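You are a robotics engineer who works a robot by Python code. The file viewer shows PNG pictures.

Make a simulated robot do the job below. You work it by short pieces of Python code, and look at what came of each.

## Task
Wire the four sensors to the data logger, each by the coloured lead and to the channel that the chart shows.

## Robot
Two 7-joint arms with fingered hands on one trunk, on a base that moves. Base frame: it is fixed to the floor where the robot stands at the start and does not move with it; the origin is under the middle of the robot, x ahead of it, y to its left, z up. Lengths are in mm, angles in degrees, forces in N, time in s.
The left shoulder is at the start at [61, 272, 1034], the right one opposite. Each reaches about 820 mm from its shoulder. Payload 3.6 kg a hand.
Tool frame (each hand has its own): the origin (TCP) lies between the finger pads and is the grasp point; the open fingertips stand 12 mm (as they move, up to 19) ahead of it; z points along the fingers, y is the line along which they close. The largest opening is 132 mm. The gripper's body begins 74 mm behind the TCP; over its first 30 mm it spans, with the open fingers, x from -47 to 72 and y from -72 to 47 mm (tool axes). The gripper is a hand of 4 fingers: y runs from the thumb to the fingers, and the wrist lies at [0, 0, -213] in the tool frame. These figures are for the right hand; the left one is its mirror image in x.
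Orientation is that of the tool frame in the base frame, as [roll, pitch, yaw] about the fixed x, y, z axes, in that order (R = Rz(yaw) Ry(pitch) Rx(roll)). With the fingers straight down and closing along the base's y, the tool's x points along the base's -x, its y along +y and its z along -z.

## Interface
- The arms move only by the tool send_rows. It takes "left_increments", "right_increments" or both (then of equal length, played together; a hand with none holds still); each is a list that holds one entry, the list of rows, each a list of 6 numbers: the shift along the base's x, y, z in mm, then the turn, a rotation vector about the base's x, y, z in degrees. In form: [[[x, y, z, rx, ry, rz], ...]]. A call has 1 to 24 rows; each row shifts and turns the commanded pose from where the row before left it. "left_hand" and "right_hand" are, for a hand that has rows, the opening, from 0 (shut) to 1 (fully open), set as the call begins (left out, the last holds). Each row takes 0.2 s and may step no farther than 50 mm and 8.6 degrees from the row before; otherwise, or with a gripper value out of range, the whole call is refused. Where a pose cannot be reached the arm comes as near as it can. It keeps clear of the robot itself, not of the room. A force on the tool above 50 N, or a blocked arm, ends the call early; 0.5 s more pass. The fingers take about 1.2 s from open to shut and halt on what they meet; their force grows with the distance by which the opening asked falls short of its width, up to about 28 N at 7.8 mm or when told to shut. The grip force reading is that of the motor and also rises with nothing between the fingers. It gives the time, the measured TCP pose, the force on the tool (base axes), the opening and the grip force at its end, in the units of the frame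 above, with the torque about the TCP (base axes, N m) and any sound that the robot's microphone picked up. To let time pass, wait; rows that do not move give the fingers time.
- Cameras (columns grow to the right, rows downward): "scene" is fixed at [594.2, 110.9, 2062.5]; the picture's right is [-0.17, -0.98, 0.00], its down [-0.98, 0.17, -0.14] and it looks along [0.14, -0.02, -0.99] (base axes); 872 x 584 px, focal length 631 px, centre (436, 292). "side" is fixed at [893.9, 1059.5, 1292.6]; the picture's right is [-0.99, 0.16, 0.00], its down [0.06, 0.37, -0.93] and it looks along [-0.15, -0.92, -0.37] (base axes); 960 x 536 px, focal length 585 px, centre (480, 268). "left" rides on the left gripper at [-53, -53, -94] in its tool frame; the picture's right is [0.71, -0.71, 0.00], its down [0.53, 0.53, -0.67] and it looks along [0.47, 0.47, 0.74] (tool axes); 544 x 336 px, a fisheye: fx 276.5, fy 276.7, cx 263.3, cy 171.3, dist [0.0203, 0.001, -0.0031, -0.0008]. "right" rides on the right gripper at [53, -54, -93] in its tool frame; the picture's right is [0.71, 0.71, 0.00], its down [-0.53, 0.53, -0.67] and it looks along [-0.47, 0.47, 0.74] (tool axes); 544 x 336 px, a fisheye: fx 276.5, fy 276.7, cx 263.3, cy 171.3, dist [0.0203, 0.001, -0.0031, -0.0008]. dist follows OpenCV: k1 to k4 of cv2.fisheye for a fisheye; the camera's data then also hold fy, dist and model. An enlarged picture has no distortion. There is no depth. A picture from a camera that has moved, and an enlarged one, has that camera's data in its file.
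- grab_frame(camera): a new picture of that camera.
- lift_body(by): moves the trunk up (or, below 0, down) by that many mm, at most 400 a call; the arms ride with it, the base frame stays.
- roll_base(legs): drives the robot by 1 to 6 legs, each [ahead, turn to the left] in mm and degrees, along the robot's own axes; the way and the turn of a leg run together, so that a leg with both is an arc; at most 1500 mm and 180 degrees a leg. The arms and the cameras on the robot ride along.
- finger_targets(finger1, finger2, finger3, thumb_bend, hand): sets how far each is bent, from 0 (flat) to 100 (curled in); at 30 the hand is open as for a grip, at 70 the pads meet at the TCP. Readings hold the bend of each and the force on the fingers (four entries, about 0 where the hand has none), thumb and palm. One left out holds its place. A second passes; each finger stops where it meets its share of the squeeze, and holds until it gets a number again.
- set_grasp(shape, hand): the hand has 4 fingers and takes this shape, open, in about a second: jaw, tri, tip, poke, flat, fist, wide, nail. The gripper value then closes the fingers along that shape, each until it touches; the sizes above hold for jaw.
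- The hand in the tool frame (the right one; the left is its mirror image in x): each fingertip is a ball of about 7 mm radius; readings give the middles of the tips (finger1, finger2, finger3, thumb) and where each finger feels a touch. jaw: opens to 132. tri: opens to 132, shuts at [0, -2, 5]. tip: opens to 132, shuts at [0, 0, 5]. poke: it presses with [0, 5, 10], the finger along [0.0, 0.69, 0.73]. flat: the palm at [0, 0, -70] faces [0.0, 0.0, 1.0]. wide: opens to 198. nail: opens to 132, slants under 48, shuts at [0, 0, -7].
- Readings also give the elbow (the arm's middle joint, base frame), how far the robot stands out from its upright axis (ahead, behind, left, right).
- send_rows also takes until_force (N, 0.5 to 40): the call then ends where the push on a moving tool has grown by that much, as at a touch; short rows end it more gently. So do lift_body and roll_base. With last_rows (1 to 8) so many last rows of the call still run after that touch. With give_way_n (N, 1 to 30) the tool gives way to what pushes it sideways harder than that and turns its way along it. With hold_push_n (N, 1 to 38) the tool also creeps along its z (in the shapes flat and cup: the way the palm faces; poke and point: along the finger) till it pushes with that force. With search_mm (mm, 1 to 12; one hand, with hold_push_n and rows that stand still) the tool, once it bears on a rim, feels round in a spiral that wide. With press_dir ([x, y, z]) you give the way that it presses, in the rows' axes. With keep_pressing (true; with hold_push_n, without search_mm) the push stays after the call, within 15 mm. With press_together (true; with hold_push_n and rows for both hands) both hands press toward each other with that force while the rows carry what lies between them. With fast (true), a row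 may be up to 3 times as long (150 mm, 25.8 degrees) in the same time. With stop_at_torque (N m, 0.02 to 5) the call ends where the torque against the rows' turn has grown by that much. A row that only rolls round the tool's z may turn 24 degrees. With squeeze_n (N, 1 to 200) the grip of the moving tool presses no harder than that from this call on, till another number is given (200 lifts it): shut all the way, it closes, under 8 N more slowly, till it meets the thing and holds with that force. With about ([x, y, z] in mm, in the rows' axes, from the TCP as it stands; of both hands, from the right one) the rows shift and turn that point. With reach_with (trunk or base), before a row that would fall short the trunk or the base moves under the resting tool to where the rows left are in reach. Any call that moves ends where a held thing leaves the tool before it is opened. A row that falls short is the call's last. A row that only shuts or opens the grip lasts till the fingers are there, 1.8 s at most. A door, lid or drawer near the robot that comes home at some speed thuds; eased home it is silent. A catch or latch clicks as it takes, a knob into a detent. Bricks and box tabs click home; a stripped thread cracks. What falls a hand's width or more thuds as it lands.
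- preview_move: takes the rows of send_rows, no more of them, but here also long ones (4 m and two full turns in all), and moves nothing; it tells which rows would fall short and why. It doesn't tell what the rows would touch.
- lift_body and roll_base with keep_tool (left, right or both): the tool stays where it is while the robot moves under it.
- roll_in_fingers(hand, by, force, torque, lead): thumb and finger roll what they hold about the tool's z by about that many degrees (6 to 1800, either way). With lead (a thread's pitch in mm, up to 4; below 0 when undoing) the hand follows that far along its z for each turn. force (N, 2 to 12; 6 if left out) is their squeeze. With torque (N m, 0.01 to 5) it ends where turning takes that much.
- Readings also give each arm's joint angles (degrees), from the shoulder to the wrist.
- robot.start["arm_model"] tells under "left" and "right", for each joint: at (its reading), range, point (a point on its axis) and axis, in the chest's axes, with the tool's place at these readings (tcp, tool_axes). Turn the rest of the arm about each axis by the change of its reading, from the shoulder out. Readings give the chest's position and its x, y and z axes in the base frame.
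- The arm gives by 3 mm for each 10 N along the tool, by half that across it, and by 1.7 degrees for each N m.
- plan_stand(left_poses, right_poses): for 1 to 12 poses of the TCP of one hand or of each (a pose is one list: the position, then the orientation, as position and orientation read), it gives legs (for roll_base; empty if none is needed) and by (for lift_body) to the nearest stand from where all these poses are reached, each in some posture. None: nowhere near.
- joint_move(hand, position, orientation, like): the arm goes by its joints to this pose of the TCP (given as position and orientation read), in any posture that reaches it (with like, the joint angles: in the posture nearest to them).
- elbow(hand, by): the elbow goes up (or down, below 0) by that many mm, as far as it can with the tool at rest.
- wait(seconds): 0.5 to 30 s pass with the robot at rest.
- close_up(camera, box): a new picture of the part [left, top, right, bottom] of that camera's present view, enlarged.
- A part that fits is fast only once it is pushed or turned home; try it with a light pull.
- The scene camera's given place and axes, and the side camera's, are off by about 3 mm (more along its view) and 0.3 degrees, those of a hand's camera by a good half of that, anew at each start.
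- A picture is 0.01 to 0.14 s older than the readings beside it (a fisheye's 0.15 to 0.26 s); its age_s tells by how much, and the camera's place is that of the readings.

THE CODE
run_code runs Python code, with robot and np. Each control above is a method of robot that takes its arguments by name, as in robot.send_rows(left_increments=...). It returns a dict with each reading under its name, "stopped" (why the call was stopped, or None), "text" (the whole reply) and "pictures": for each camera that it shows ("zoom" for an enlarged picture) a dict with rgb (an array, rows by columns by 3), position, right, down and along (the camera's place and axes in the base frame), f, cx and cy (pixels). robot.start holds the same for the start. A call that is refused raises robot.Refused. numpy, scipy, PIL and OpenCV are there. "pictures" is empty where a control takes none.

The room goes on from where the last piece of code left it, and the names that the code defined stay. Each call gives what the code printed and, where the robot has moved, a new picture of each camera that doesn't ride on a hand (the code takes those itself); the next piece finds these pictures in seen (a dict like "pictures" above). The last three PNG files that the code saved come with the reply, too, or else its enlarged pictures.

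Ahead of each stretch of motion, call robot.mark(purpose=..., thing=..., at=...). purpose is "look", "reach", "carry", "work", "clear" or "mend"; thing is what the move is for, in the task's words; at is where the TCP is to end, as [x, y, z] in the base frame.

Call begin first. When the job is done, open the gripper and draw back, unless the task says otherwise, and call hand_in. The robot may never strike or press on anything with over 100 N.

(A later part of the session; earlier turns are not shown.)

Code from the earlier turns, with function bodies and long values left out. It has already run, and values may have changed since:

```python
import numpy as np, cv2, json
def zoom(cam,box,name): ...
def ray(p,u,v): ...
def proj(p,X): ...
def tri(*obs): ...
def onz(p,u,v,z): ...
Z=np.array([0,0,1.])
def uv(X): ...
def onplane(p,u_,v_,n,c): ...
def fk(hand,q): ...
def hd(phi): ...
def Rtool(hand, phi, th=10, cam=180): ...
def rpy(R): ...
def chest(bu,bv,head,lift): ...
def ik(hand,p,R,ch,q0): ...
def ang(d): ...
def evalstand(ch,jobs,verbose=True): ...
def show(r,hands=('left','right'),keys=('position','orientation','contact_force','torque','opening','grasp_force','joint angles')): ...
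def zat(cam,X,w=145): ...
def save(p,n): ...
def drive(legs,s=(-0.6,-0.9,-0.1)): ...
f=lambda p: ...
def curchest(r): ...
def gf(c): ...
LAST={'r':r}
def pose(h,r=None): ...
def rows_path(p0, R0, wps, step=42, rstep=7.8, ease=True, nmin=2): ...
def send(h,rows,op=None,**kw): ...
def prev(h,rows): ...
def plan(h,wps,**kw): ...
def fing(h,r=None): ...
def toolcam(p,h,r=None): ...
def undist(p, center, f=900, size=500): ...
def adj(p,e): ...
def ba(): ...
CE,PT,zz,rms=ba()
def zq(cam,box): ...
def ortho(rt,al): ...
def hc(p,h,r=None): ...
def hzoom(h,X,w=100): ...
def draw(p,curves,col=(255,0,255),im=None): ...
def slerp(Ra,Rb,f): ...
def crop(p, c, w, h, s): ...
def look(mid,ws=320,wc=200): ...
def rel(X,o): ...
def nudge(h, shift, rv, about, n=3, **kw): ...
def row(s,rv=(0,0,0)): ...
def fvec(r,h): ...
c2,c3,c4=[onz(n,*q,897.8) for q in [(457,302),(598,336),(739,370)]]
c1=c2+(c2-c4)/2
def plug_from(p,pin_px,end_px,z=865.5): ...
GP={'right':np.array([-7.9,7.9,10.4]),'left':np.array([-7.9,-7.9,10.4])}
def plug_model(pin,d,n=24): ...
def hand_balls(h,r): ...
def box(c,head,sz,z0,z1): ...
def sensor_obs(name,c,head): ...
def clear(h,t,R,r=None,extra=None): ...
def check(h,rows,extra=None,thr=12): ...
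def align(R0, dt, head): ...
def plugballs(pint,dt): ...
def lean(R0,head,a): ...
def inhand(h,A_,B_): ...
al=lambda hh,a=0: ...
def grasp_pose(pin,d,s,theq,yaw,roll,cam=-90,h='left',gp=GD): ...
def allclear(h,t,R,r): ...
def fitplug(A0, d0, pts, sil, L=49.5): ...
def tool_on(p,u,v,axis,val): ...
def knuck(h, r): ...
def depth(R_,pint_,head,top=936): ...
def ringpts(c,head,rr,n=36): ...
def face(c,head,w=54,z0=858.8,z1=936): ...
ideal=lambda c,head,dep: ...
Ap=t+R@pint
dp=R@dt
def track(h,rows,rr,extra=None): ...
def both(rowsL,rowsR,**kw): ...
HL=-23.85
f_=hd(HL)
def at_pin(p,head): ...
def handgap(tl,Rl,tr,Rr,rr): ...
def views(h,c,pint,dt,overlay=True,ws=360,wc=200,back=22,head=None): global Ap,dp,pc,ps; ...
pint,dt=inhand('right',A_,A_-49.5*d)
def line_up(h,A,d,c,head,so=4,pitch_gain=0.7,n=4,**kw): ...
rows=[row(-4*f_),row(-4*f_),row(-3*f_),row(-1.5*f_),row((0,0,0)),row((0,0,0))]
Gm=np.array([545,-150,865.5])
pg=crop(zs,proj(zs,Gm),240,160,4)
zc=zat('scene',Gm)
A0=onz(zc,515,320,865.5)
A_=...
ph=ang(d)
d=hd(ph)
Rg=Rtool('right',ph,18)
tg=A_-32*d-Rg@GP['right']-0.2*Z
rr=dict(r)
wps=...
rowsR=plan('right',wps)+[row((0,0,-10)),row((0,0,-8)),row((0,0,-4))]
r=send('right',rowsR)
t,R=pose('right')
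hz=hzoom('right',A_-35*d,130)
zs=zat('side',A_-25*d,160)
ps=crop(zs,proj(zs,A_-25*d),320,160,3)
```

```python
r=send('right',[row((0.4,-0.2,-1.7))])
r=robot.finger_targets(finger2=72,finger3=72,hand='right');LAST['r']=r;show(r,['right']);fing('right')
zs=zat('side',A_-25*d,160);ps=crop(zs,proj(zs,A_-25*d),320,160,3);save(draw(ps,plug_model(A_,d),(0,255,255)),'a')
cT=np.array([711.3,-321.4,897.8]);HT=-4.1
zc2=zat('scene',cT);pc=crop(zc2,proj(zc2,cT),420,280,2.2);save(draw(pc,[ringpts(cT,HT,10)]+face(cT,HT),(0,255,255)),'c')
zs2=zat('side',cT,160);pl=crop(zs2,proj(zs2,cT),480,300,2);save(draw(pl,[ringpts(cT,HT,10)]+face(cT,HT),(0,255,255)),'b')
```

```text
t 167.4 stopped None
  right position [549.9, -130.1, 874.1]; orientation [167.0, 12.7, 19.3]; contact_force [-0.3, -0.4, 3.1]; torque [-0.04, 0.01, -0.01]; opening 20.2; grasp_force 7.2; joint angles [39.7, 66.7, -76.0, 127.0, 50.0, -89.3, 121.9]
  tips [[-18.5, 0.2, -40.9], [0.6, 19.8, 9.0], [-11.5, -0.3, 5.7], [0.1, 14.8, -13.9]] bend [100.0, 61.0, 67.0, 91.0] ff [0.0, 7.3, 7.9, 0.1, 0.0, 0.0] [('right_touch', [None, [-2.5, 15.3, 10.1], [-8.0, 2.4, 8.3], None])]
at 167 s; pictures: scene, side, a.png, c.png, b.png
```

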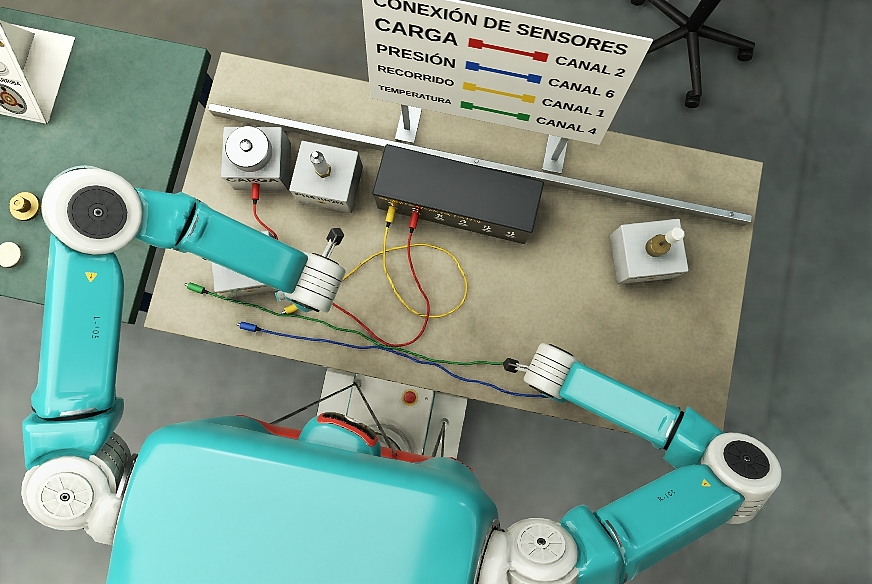

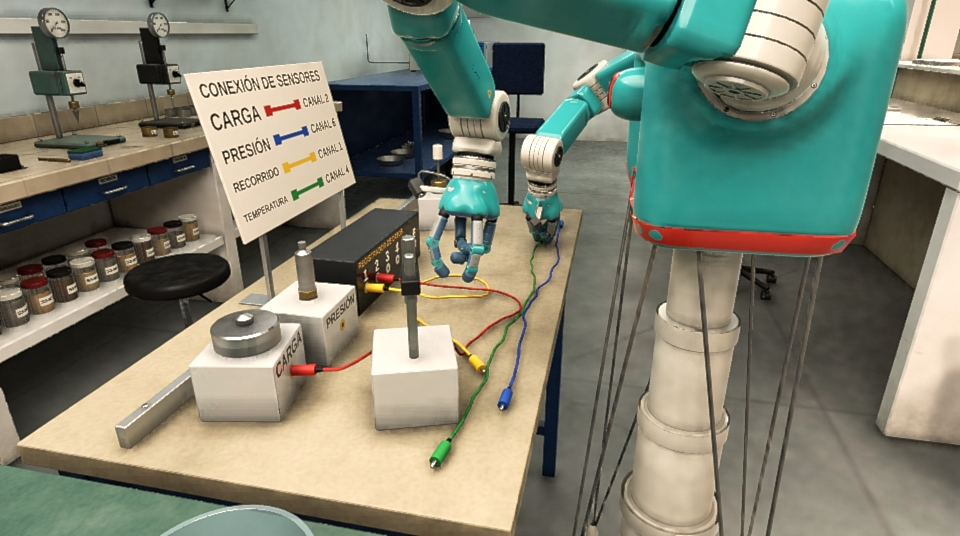

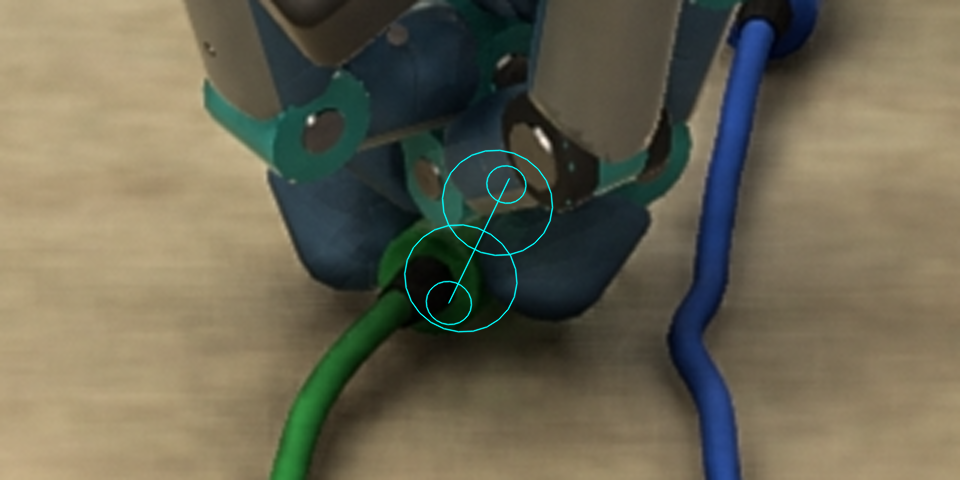

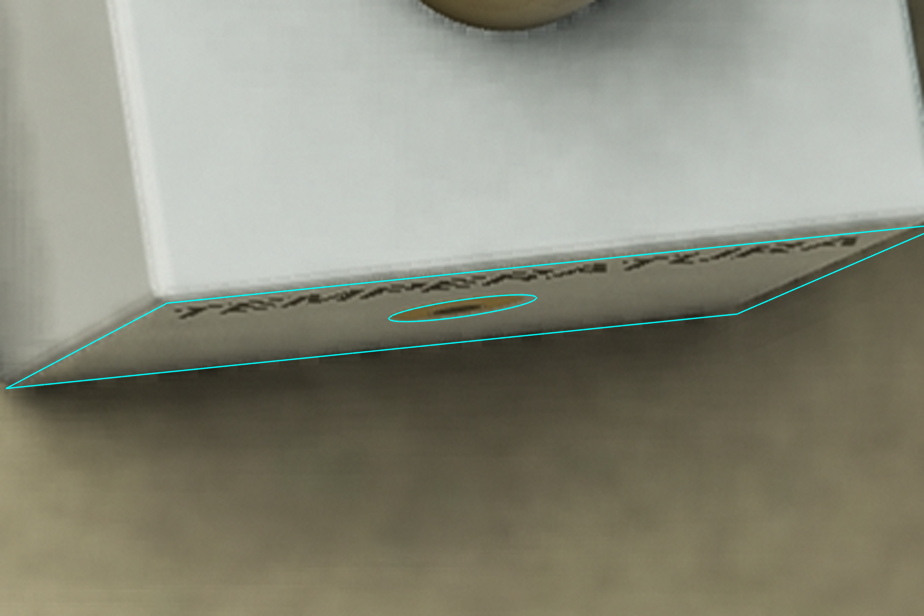

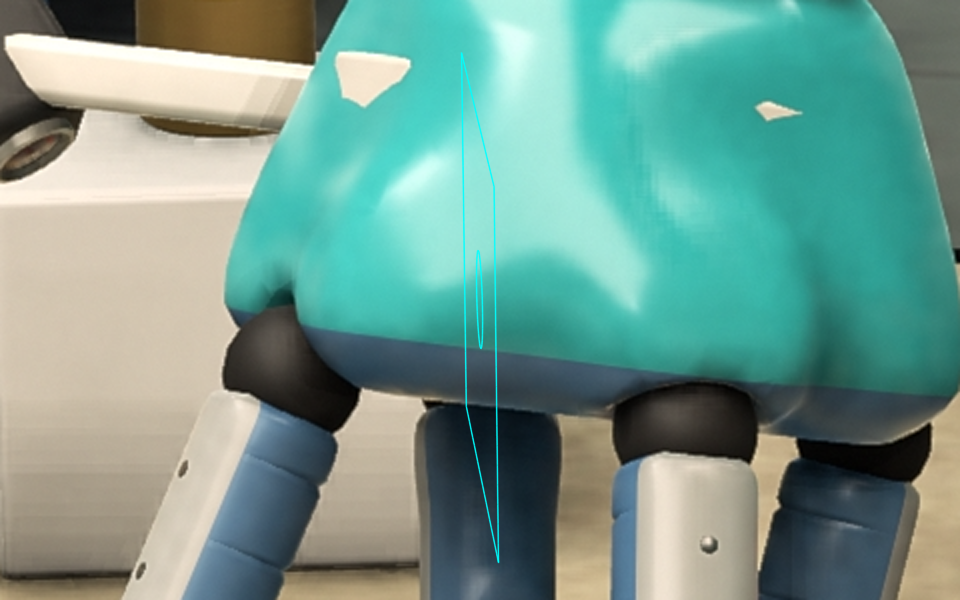

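```python
r=robot.finger_targets(finger3=63,hand='right');LAST['r']=r;show(r,['right']);fing('right')
zs=zat('side',A_-25*d,160);ps=crop(zs,proj(zs,A_-25*d),320,160,3);save(draw(ps,plug_model(A_,d),(0,255,255)),'a')
hz=hzoom('right',A_-42*d,80);save(hz,'b')
```

```text
t 168.7 stopped None
  right position [551.7, -130.6, 871.0]; orientation [167.0, 12.6, 19.3]; contact_force [-0.1, -0.7, 1.2]; torque [-0.03, -0.01, 0.04]; opening 19.5; grasp_force 0.7; joint angles [39.6, 66.6, -76.0, 126.8, 49.9, -89.2, 121.9]
  tips [[-18.5, 0.2, -40.9], [0.1, 20.2, 9.4], [-17.9, 0.1, 6.7], [0.0, 14.3, -15.2]] bend [100.0, 60.0, 63.0, 89.0] ff [0.1, 1.5, 0.1, 0.0, 0.1, 0.0] [('right_touch', [None, [4.3, 20.1, 17.5], None, None])]
at 169 s; pictures: scene, side, a.png, b.png
```

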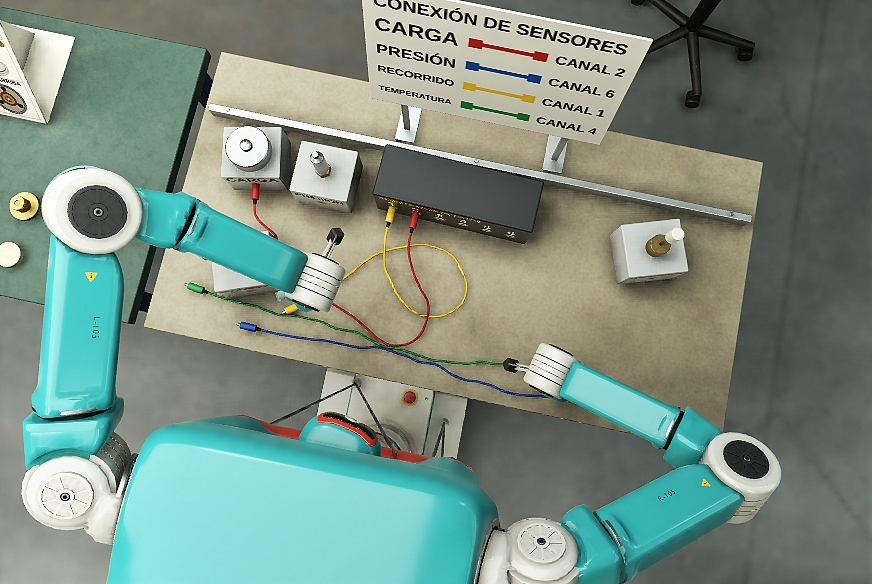

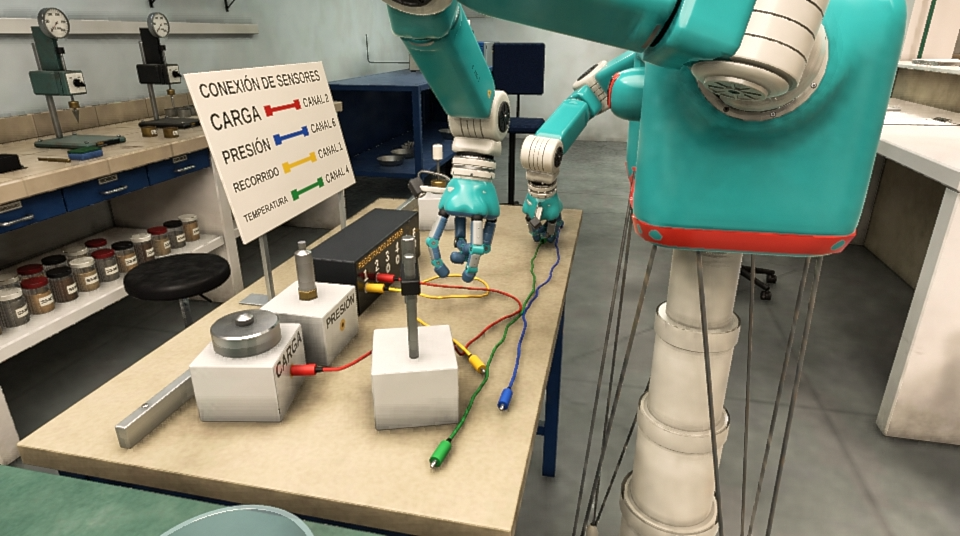

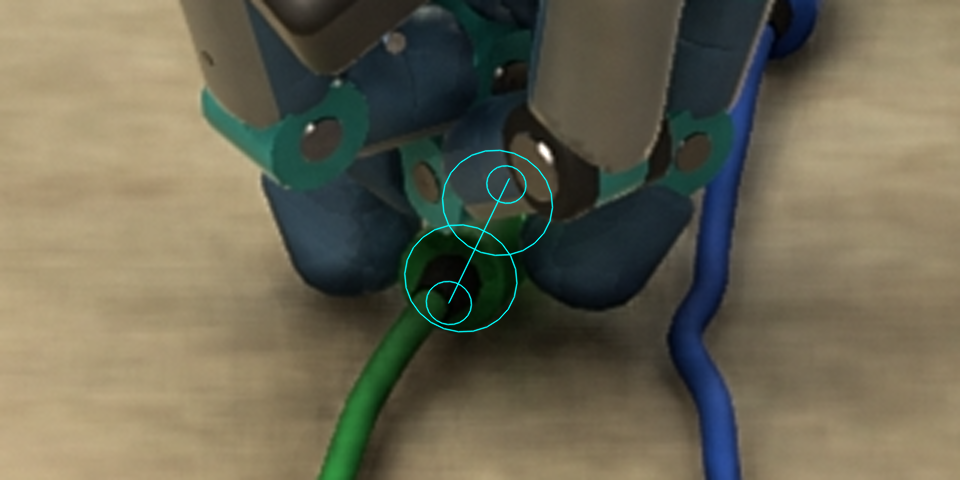

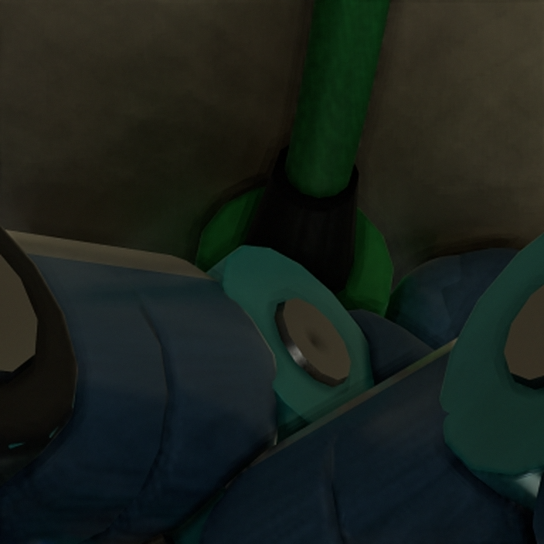

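```python
r=send('right',[row((0,0,1.3))]);fing('right')
r=robot.finger_targets(finger2=71,finger3=71,hand='right');LAST['r']=r;show(r,['right']);fing('right')
zs=zat('side',A_-25*d,160);ps=crop(zs,proj(zs,A_-25*d),320,160,3);save(draw(ps,plug_model(A_,d),(0,255,255)),'a')
hz=hzoom('right',A_-42*d,80);save(hz,'b')
```

```text
tips [[-18.5, 0.2, -40.9], [0.4, 19.5, 8.7], [-16.9, 0.6, 7.6], [-0.3, 13.7, -14.4]] bend [100.0, 61.0, 63.0, 88.0] ff [0.1, 0.2, 0.1, 0.0, 0.0, 0.0] []
t 170.2 stopped None
  right position [550.4, -131.7, 873.5]; orientation [167.0, 12.6, 19.3]; contact_force [0.0, -0.8, 2.2]; torque [-0.02, 0.03, 0.01]; opening 20.7; grasp_force 10.2; joint angles [39.7, 66.8, -75.9, 127.0, 50.1, -89.3, 121.8]
  tips [[-18.5, 0.2, -40.9], [0.5, 14.0, 7.7], [-15.7, -0.4, 8.7], [-0.3, 13.7, -14.4]] bend [100.0, 64.0, 63.0, 88.0] ff [0.0, 9.5, 10.0, 0.0, 0.0, 0.0] [('right_touch', [None, [-2.7, 11.6, 9.7], [-13.5, 1.7, 10.2], None])]
at 170 s; pictures: scene, side, a.png, b.png
```

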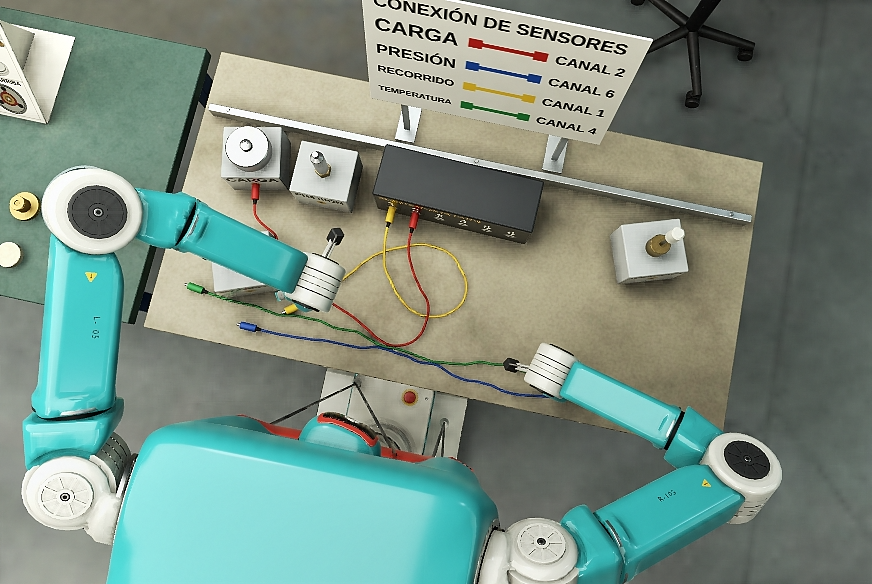

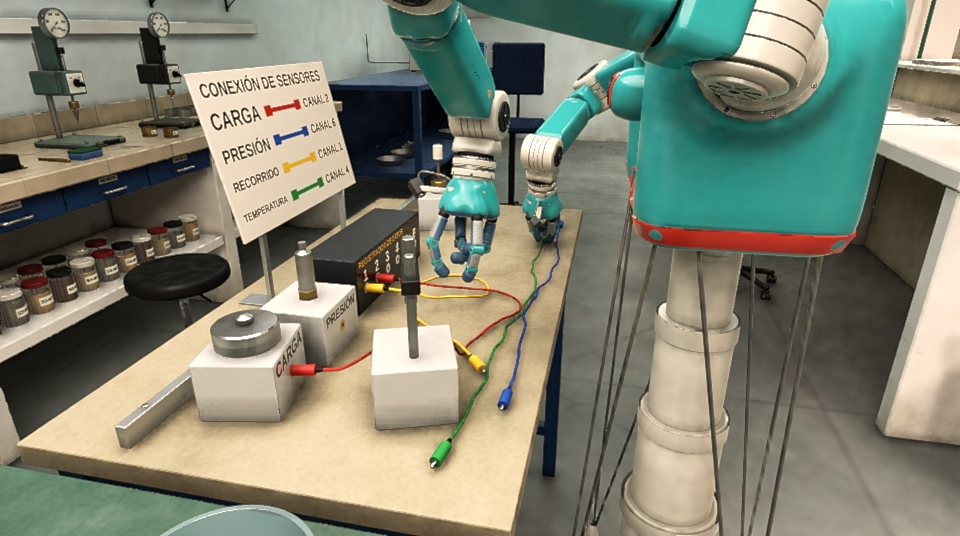

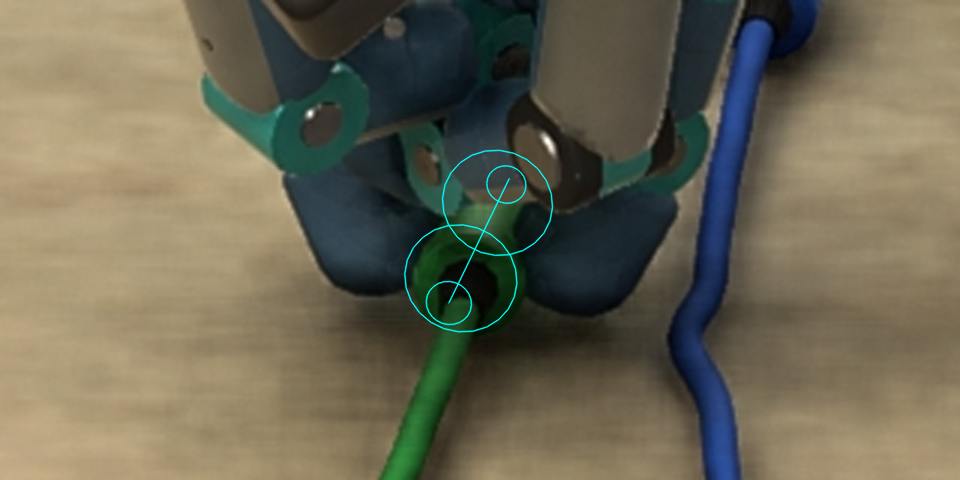

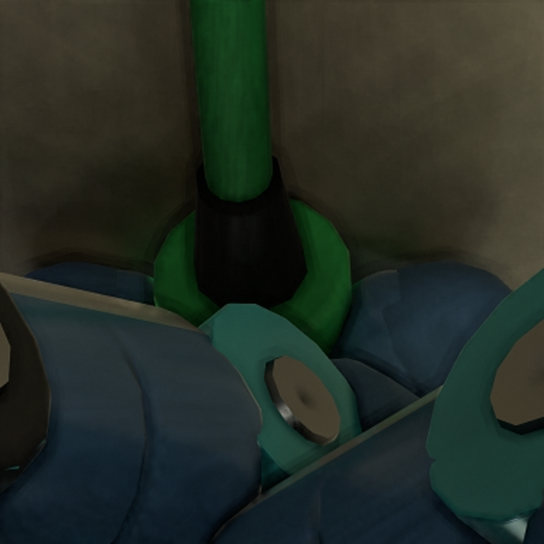

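```python
t,R=pose('right')
dt=R.T@hd(-111);pint=np.array([-8.0,6.8,10.2])+32*dt
f_=hd(HT);l_=hd(HT+90)
wps=[(t+np.array([-2,-8,22]),R),at_pin((555,-275,915),-80),at_pin((625,-322,912),-35),at_pin(cT-36*f_+4*Z,HT-3),at_pin(cT-15*f_+1.5*Z,HT)]
rowsR=plan('right',wps,step=36,rstep=7.5);print(len(rowsR))
track('right',rowsR,r);pv=prev('right',rowsR);print(pv)
if pv.startswith('every row'):
    robot.mark(purpose='carry',thing='green lead, right plug to TEMPERATURA',at=wps[-1][0].round(0).tolist())
    r=send('right',rowsR);show(r,['right']);fing('right')
    views('right',cT,pint,dt,head=HT)
```

```text
16
every row is in reach
right fingertips at the last pose, as now bent (base frame): [[649.0, -328.0, 948.0], [665.0, -307.0, 901.0], [664.0, -329.0, 900.0], [658.0, -307.0, 922.0]]
t 174.0 stopped None
  right position [651.1, -314.0, 904.2]; orientation [166.9, 12.5, 126.2]; contact_force [1.0, -0.4, -0.5]; torque [0.01, 0.0, -0.02]; opening 19.7; grasp_force 7.4; joint angles [51.3, 85.3, -84.2, 96.6, 84.1, -36.2, -32.4]
  tips [[-18.0, -0.9, -40.1], [0.5, 14.0, 7.7], [-13.0, -0.4, 7.9], [-0.3, 13.7, -14.4]] bend [100.0, 64.0, 65.0, 91.0] ff [0.0, 7.9, 7.8, 0.0, 0.0, 0.0] [('right_touch', [None, [-2.9, 13.3, 13.7], [-12.2, 4.3, 14.9], None])]
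pred rel [-15.5   1.5  -0.1]
at 175 s; pictures: scene, side, a.png, b.png
```

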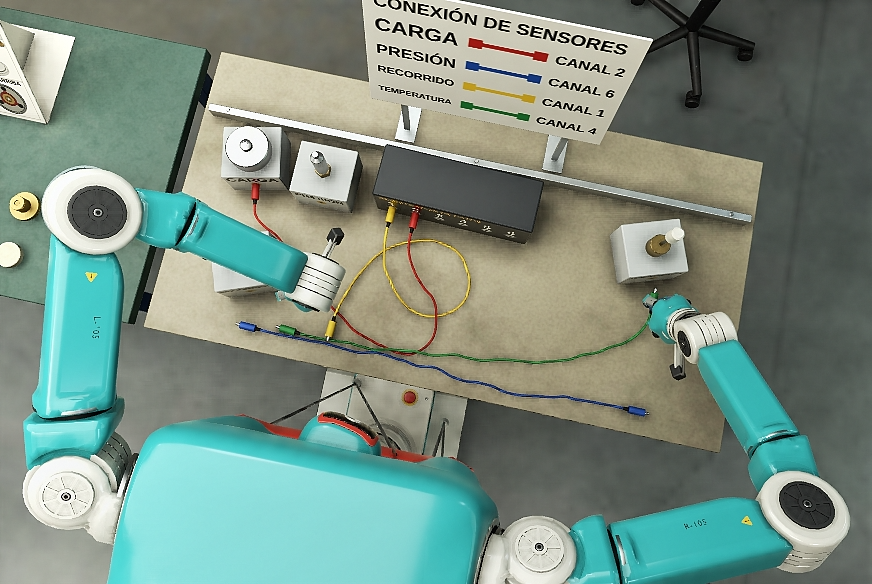

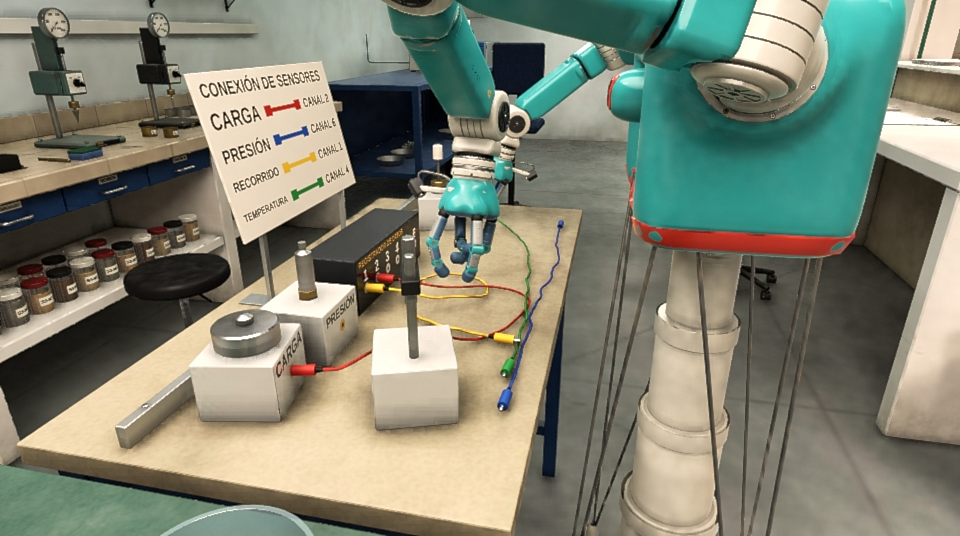

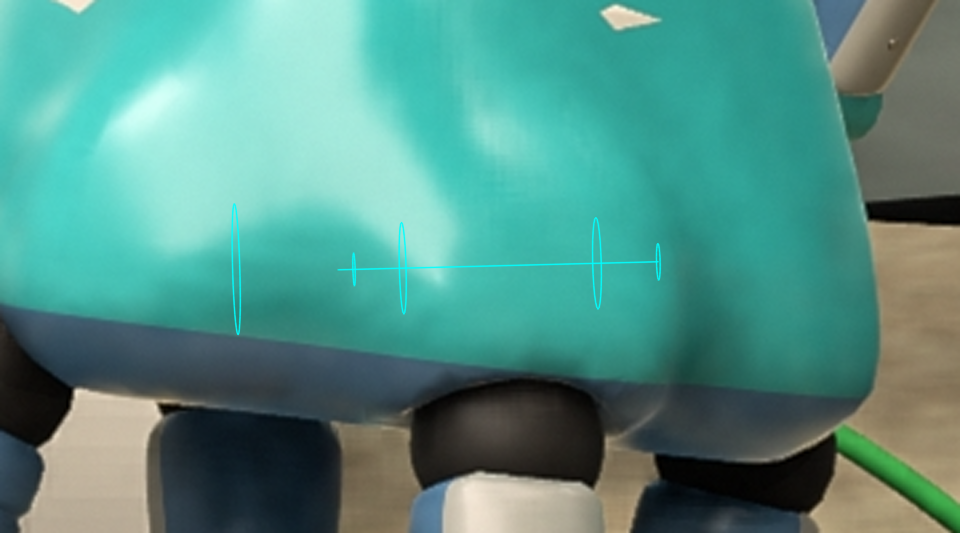

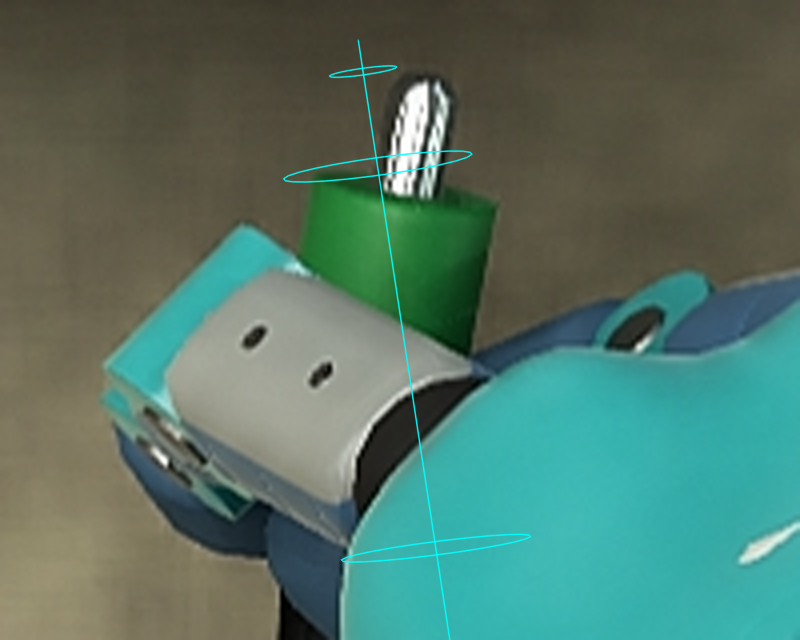

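```python
hz=hzoom('right',Ap-42*dp-5*Z,90);save(hz,'c');save(pc,'b')
g=hc(gf('right'),'right');save(cv2.resize(g['rgb'],None,fx=2,fy=2),'a')
```

```text
at 175 s; pictures: c.png, b.png, a.png
```

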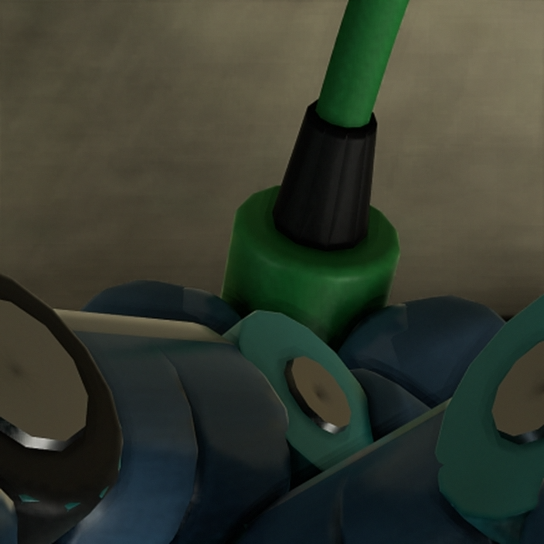

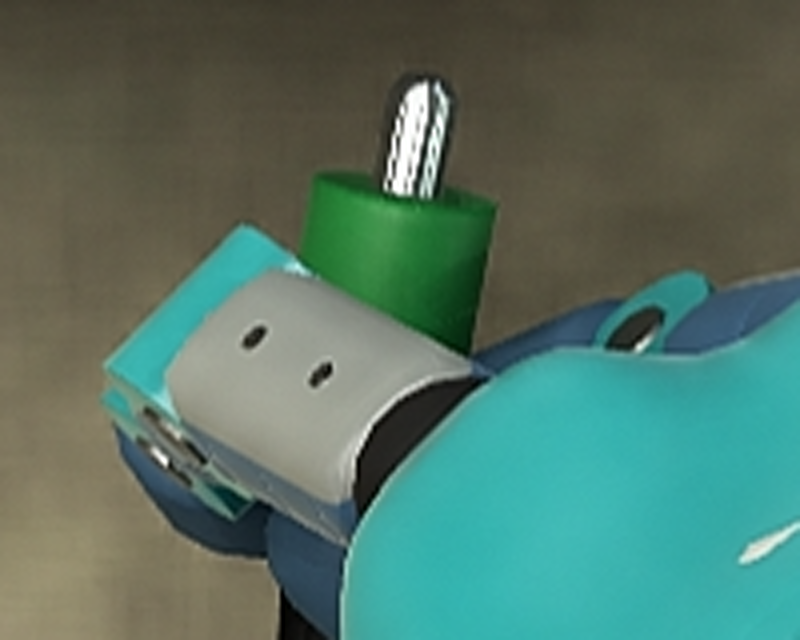

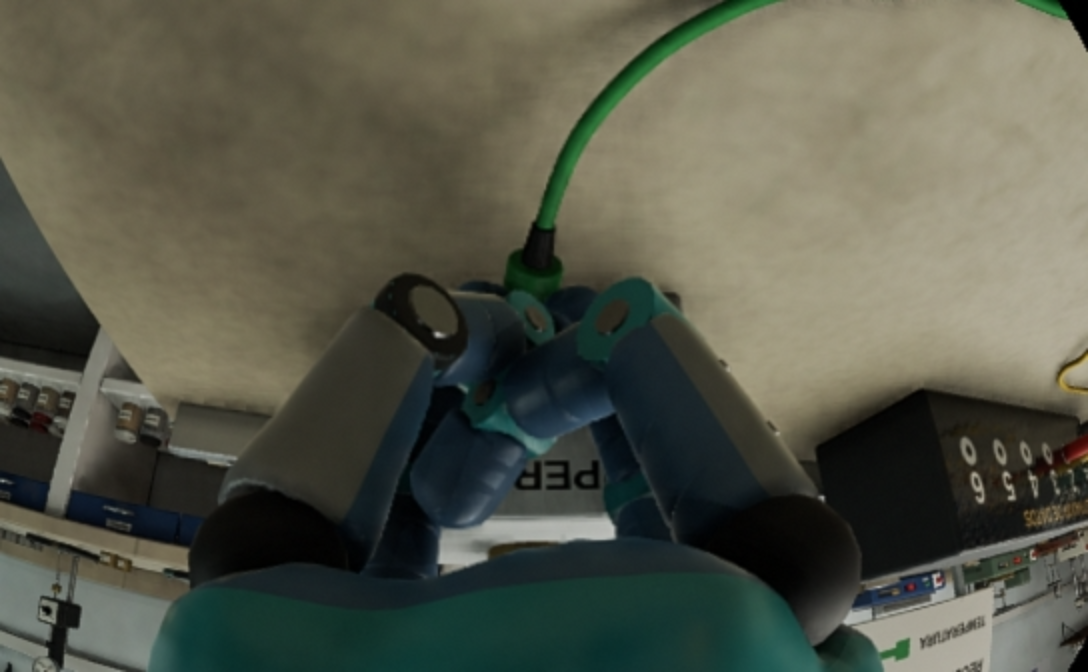

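```python
A_,d=fitplug(Ap+np.array([-2,-6,0]),hd(-15),[(pc,426,73,0),(pc,405,189,10),(hz,344,113,49.5),(hz,319,224,40)],
  [(pc,313,180,7),(pc,302,250,7),(pc,496,210,7),(pc,473,345,7),(hz,236,222,7),(hz,223,290,7),(hz,399,248,7),(hz,386,300,7)])
print(rel(A_,cT).round(1))
save(draw(pc,plug_model(A_,d),(0,255,255)),'b');save(draw(hz,plug_model(A_,d),(0,255,255)),'c')
pint,dt=inhand('right',A_,A_-49.5*d);print(pint,dt)
t,R=pose('right')
for s in (25,28,30,32): print(s,(pint-s*dt).round(1))
K=knuck('right',r)
Rt=align(R,dt,HT);print('depth aligned',depth(Rt,pint,HT),Rt[:,2].round(2),'now',depth(R,pint,HT))
```

```text
pin [ 692.5 -323.3  899.2] heading -17.3 pitch 20.7 res [ 0.2 -0.3  0.1 -0.4  0.1 -0.1  0.2 -0.3  0.2 -0.2  0.1 -0.2 -0.1 -0.4 -0.2  0.1 -0.1  0.  -0.1 -0.1]
[-18.6  -3.2   1.4]
plug len 49.5 heading -17.3 pitch 20.7
[-30.14  24.53  17.81] [-0.81  0.58 -0.05]
25 [-9.9  9.9 19.1]
28 [-7.5  8.2 19.3]
30 [-5.8  7.  19.4]
32 [-4.2  5.8 19.5]
depth aligned (np.float64(9.3), array([-30.,   8.,  -4.])) [-0.05  0.06 -1.  ] now (np.float64(16.1), array([-8., 31., -2.]))
at 175 s; pictures: b.png, c.png
```

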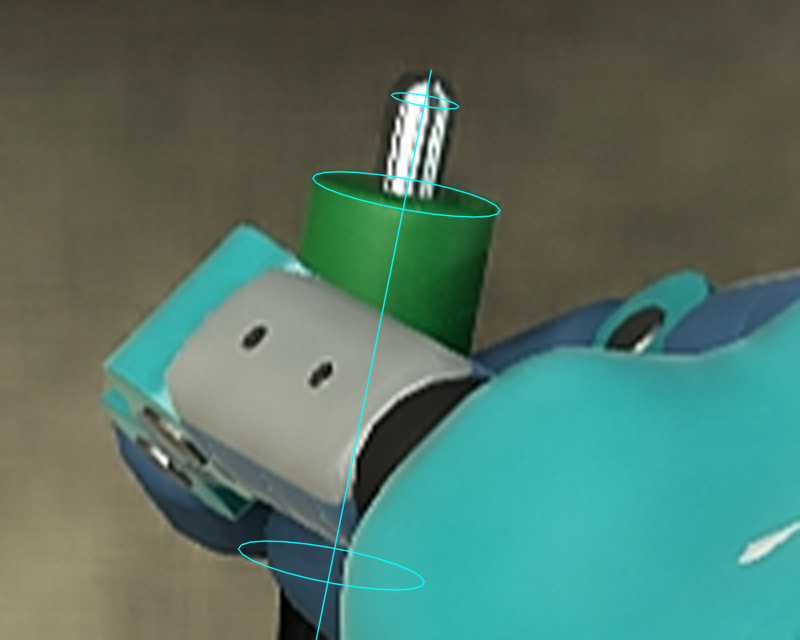

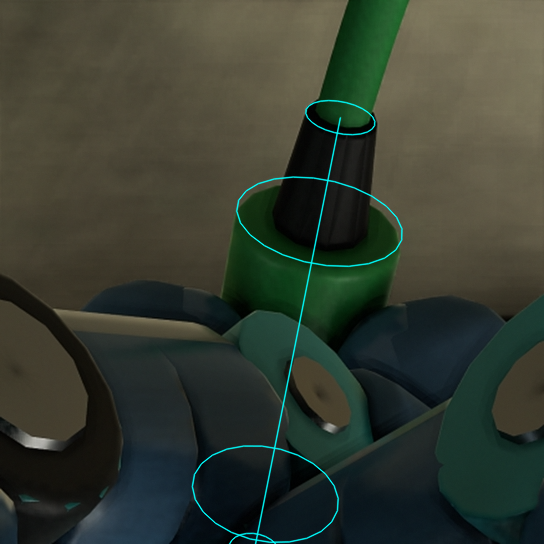

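```python
S_=gf('scene');Gl=onz(adj(S_,CE['S']),285,330,865.5);print(Gl)
zc=zat('scene',Gl+np.array([0,-20,0]));save(zc,'b')
zs=zat('side',Gl,160);save(zs,'a')
```

```text
[738.1 377.7 865.5]
at 175 s; pictures: b.png, a.png
```

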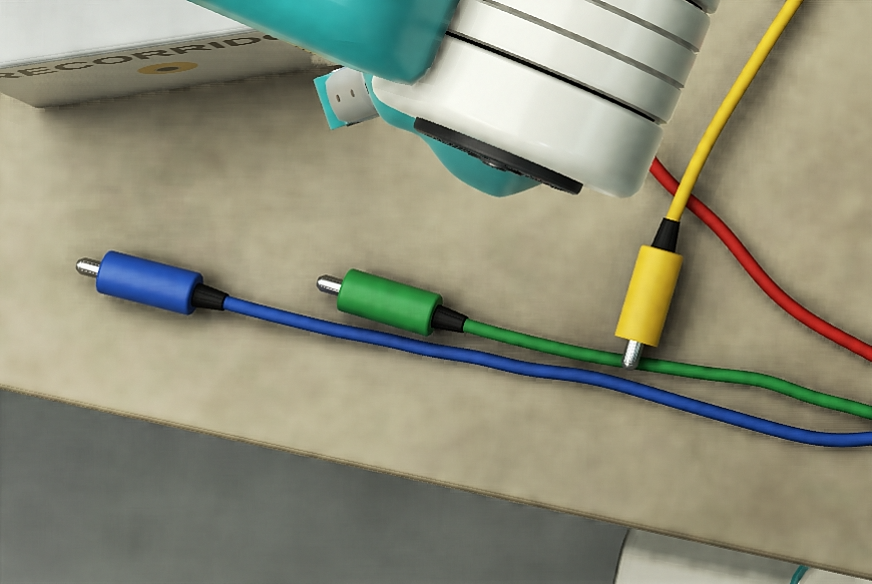

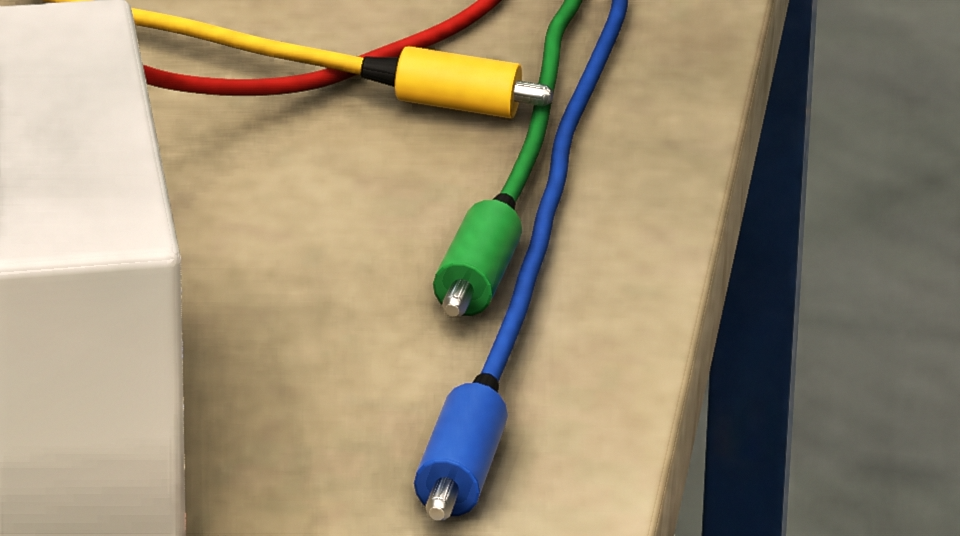

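```python
gl,phg,L=plug_from(zc,(317,283),(465,325));print('green L',gl.round(1),round(phg,1),round(L,1),tri((zc,317,283),(zs,452,309)))
bl,phb,L=plug_from(zc,(76,265),(224,301));print('blue L',bl.round(1),round(phb,1),round(L,1),tri((zc,76,265),(zs,437,511)))
yl,phy,L=plug_from(zc,(630,369),(673,220));print('yellow L',yl.round(1),round(phy,1),round(L,1),tri((zc,630,369),(zs,551,96)))
fg=hd(phg);lg=hd(phg+90)
for u,v in [(230,303),(270,314),(310,324),(350,333),(400,343),(450,353),(500,363)]:
    X=onz(zc,u,v,861)-gl;print('blue cable',round(X@fg,1),round(X@lg,1))
RgL=Rtool('left',phg,17,-90);tgL=gl-32*fg-RgL@GP['left']+1.0*Z;print(tgL)
rrL=dict(r);rrL['left_bend']=[59,59,88,100]
startL=tgL+38*fg-15*lg
wpsL=[(startL+Z*30,RgL)]
rowsL=plan('left',wpsL,step=22);track('left',rowsL,rrL);print(prev('left',rowsL))
print(allclear('left',startL-4*Z,RgL,rrL),allclear('left',tgL,RgL,rrL))
print(prev('left',rowsL+[row((0,0,-34)),row(15*lg),row(-38*fg)]))
```

```text
green L [747.5 394.3 865.5] 64.3 49.2 (array([747.8, 394.2, 865.9]), [0.3, 0.3])
blue L [766.5 468.9 865.5] 66.4 48.7 (array([766.4, 468.6, 866.2]), [0.1, 0.1])
yellow L [703.4 300.8 865.5] 155.1 48.9 (array([703.5, 300.8, 865.2]), [0.1, 0.1])
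blue cable 25.9 13.5
blue cable 12.6 13.4
blue cable -0.6 13.0
blue cable -13.7 12.2
blue cable -29.9 11.0
blue cable -46.2 9.7
blue cable -62.4 8.5
[727.65 353.12 873.18]
[770. 351. 936.] {'rec': 9.2}
[767. 358. 928.] {'rec': 5.0}
[764. 365. 920.] {'rec': 6.1}
[762. 370. 914.] {'rec': 7.5}
[760. 376. 909.] {'rec': 7.8}
[759. 378. 906.] {'rec': 8.6}
[758. 381. 903.] {'rec': 8.9}
every row is in reach
left fingertips at the last pose, as now bent (base frame): [[783.0, 391.0, 902.0], [751.0, 406.0, 903.0], [769.0, 381.0, 922.0], [746.0, 395.0, 941.0]]
{'rec': 7.3} {}
every row is in reach
left fingertips at the last pose, as now bent (base frame): [[753.0, 363.0, 868.0], [721.0, 378.0, 869.0], [739.0, 353.0, 888.0], [716.0, 367.0, 907.0]]
at 175 s; pictures: scene, side
```

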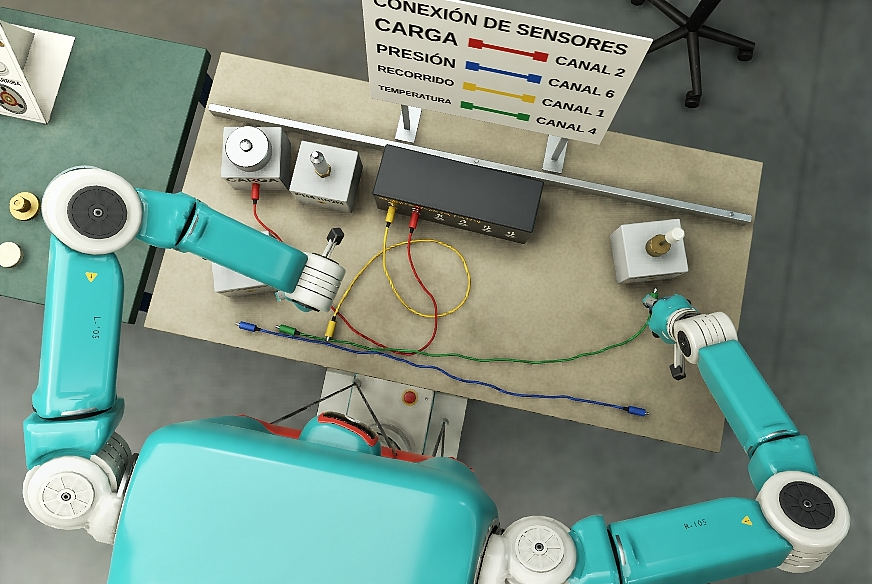

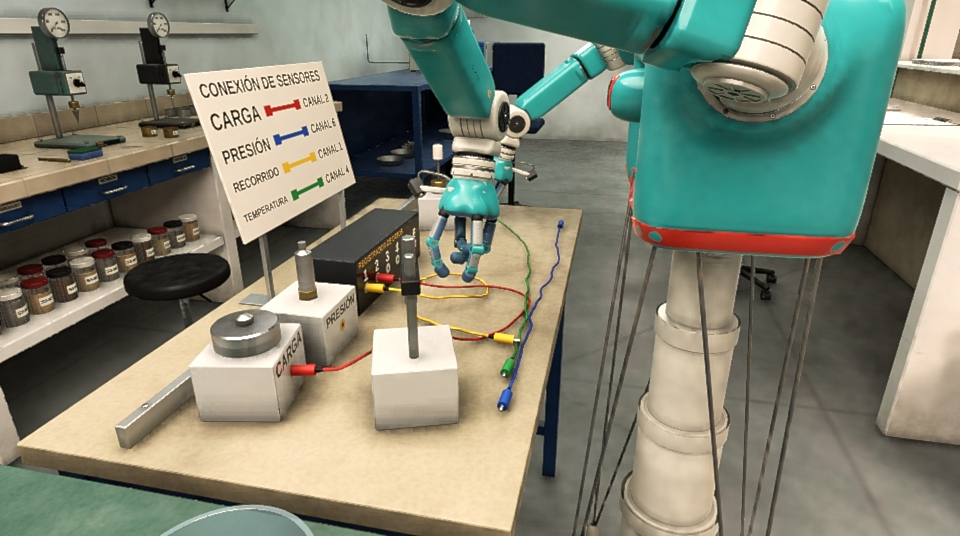

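```python
t,R=pose('right')
robot.mark(purpose='mend',thing='green lead, right plug',at=(t+np.array([0,-6,-25])).round(0).tolist())
rows=[row((0,-2,-7),(0,0,-2)),row((0,-2,-8),(0,0,-3)),row((0,-2,-5),(0,0,-3)),row((0,0,-3)),row((0,0,-3))]
r=send('right',rows,until_force=4);show(r,['right']);fing('right')
views('right',cT,pint,dt,overlay=False,wc=220)
hz=hzoom('right',Ap-42*dp,90);save(hz,'c')
```

```text
t 177.2 stopped stopped in row 5 (right hand): the held thing left the tool; the commanded pose is now the measured one
  right position [651.3, -321.6, 882.8]; orientation [166.6, 12.6, 118.2]; contact_force [0.2, -0.7, 0.0]; torque [0.01, 0.0, -0.02]; opening 18.8; grasp_force 0.1; joint angles [49.2, 82.5, -84.5, 94.2, 77.8, -34.5, -20.4]
  tips [[-16.9, 0.3, -40.0], [0.3, 9.6, 5.5], [-3.5, -0.3, 4.7], [0.2, 14.0, -14.1]] bend [100.0, 67.0, 72.0, 88.0] ff [0.0, 0.0, 0.0, 0.0, 0.0, 0.0] []
pred rel [-19.1 -16.5 -19.8]
at 177 s; pictures: scene, side, a.png, b.png, c.png
```

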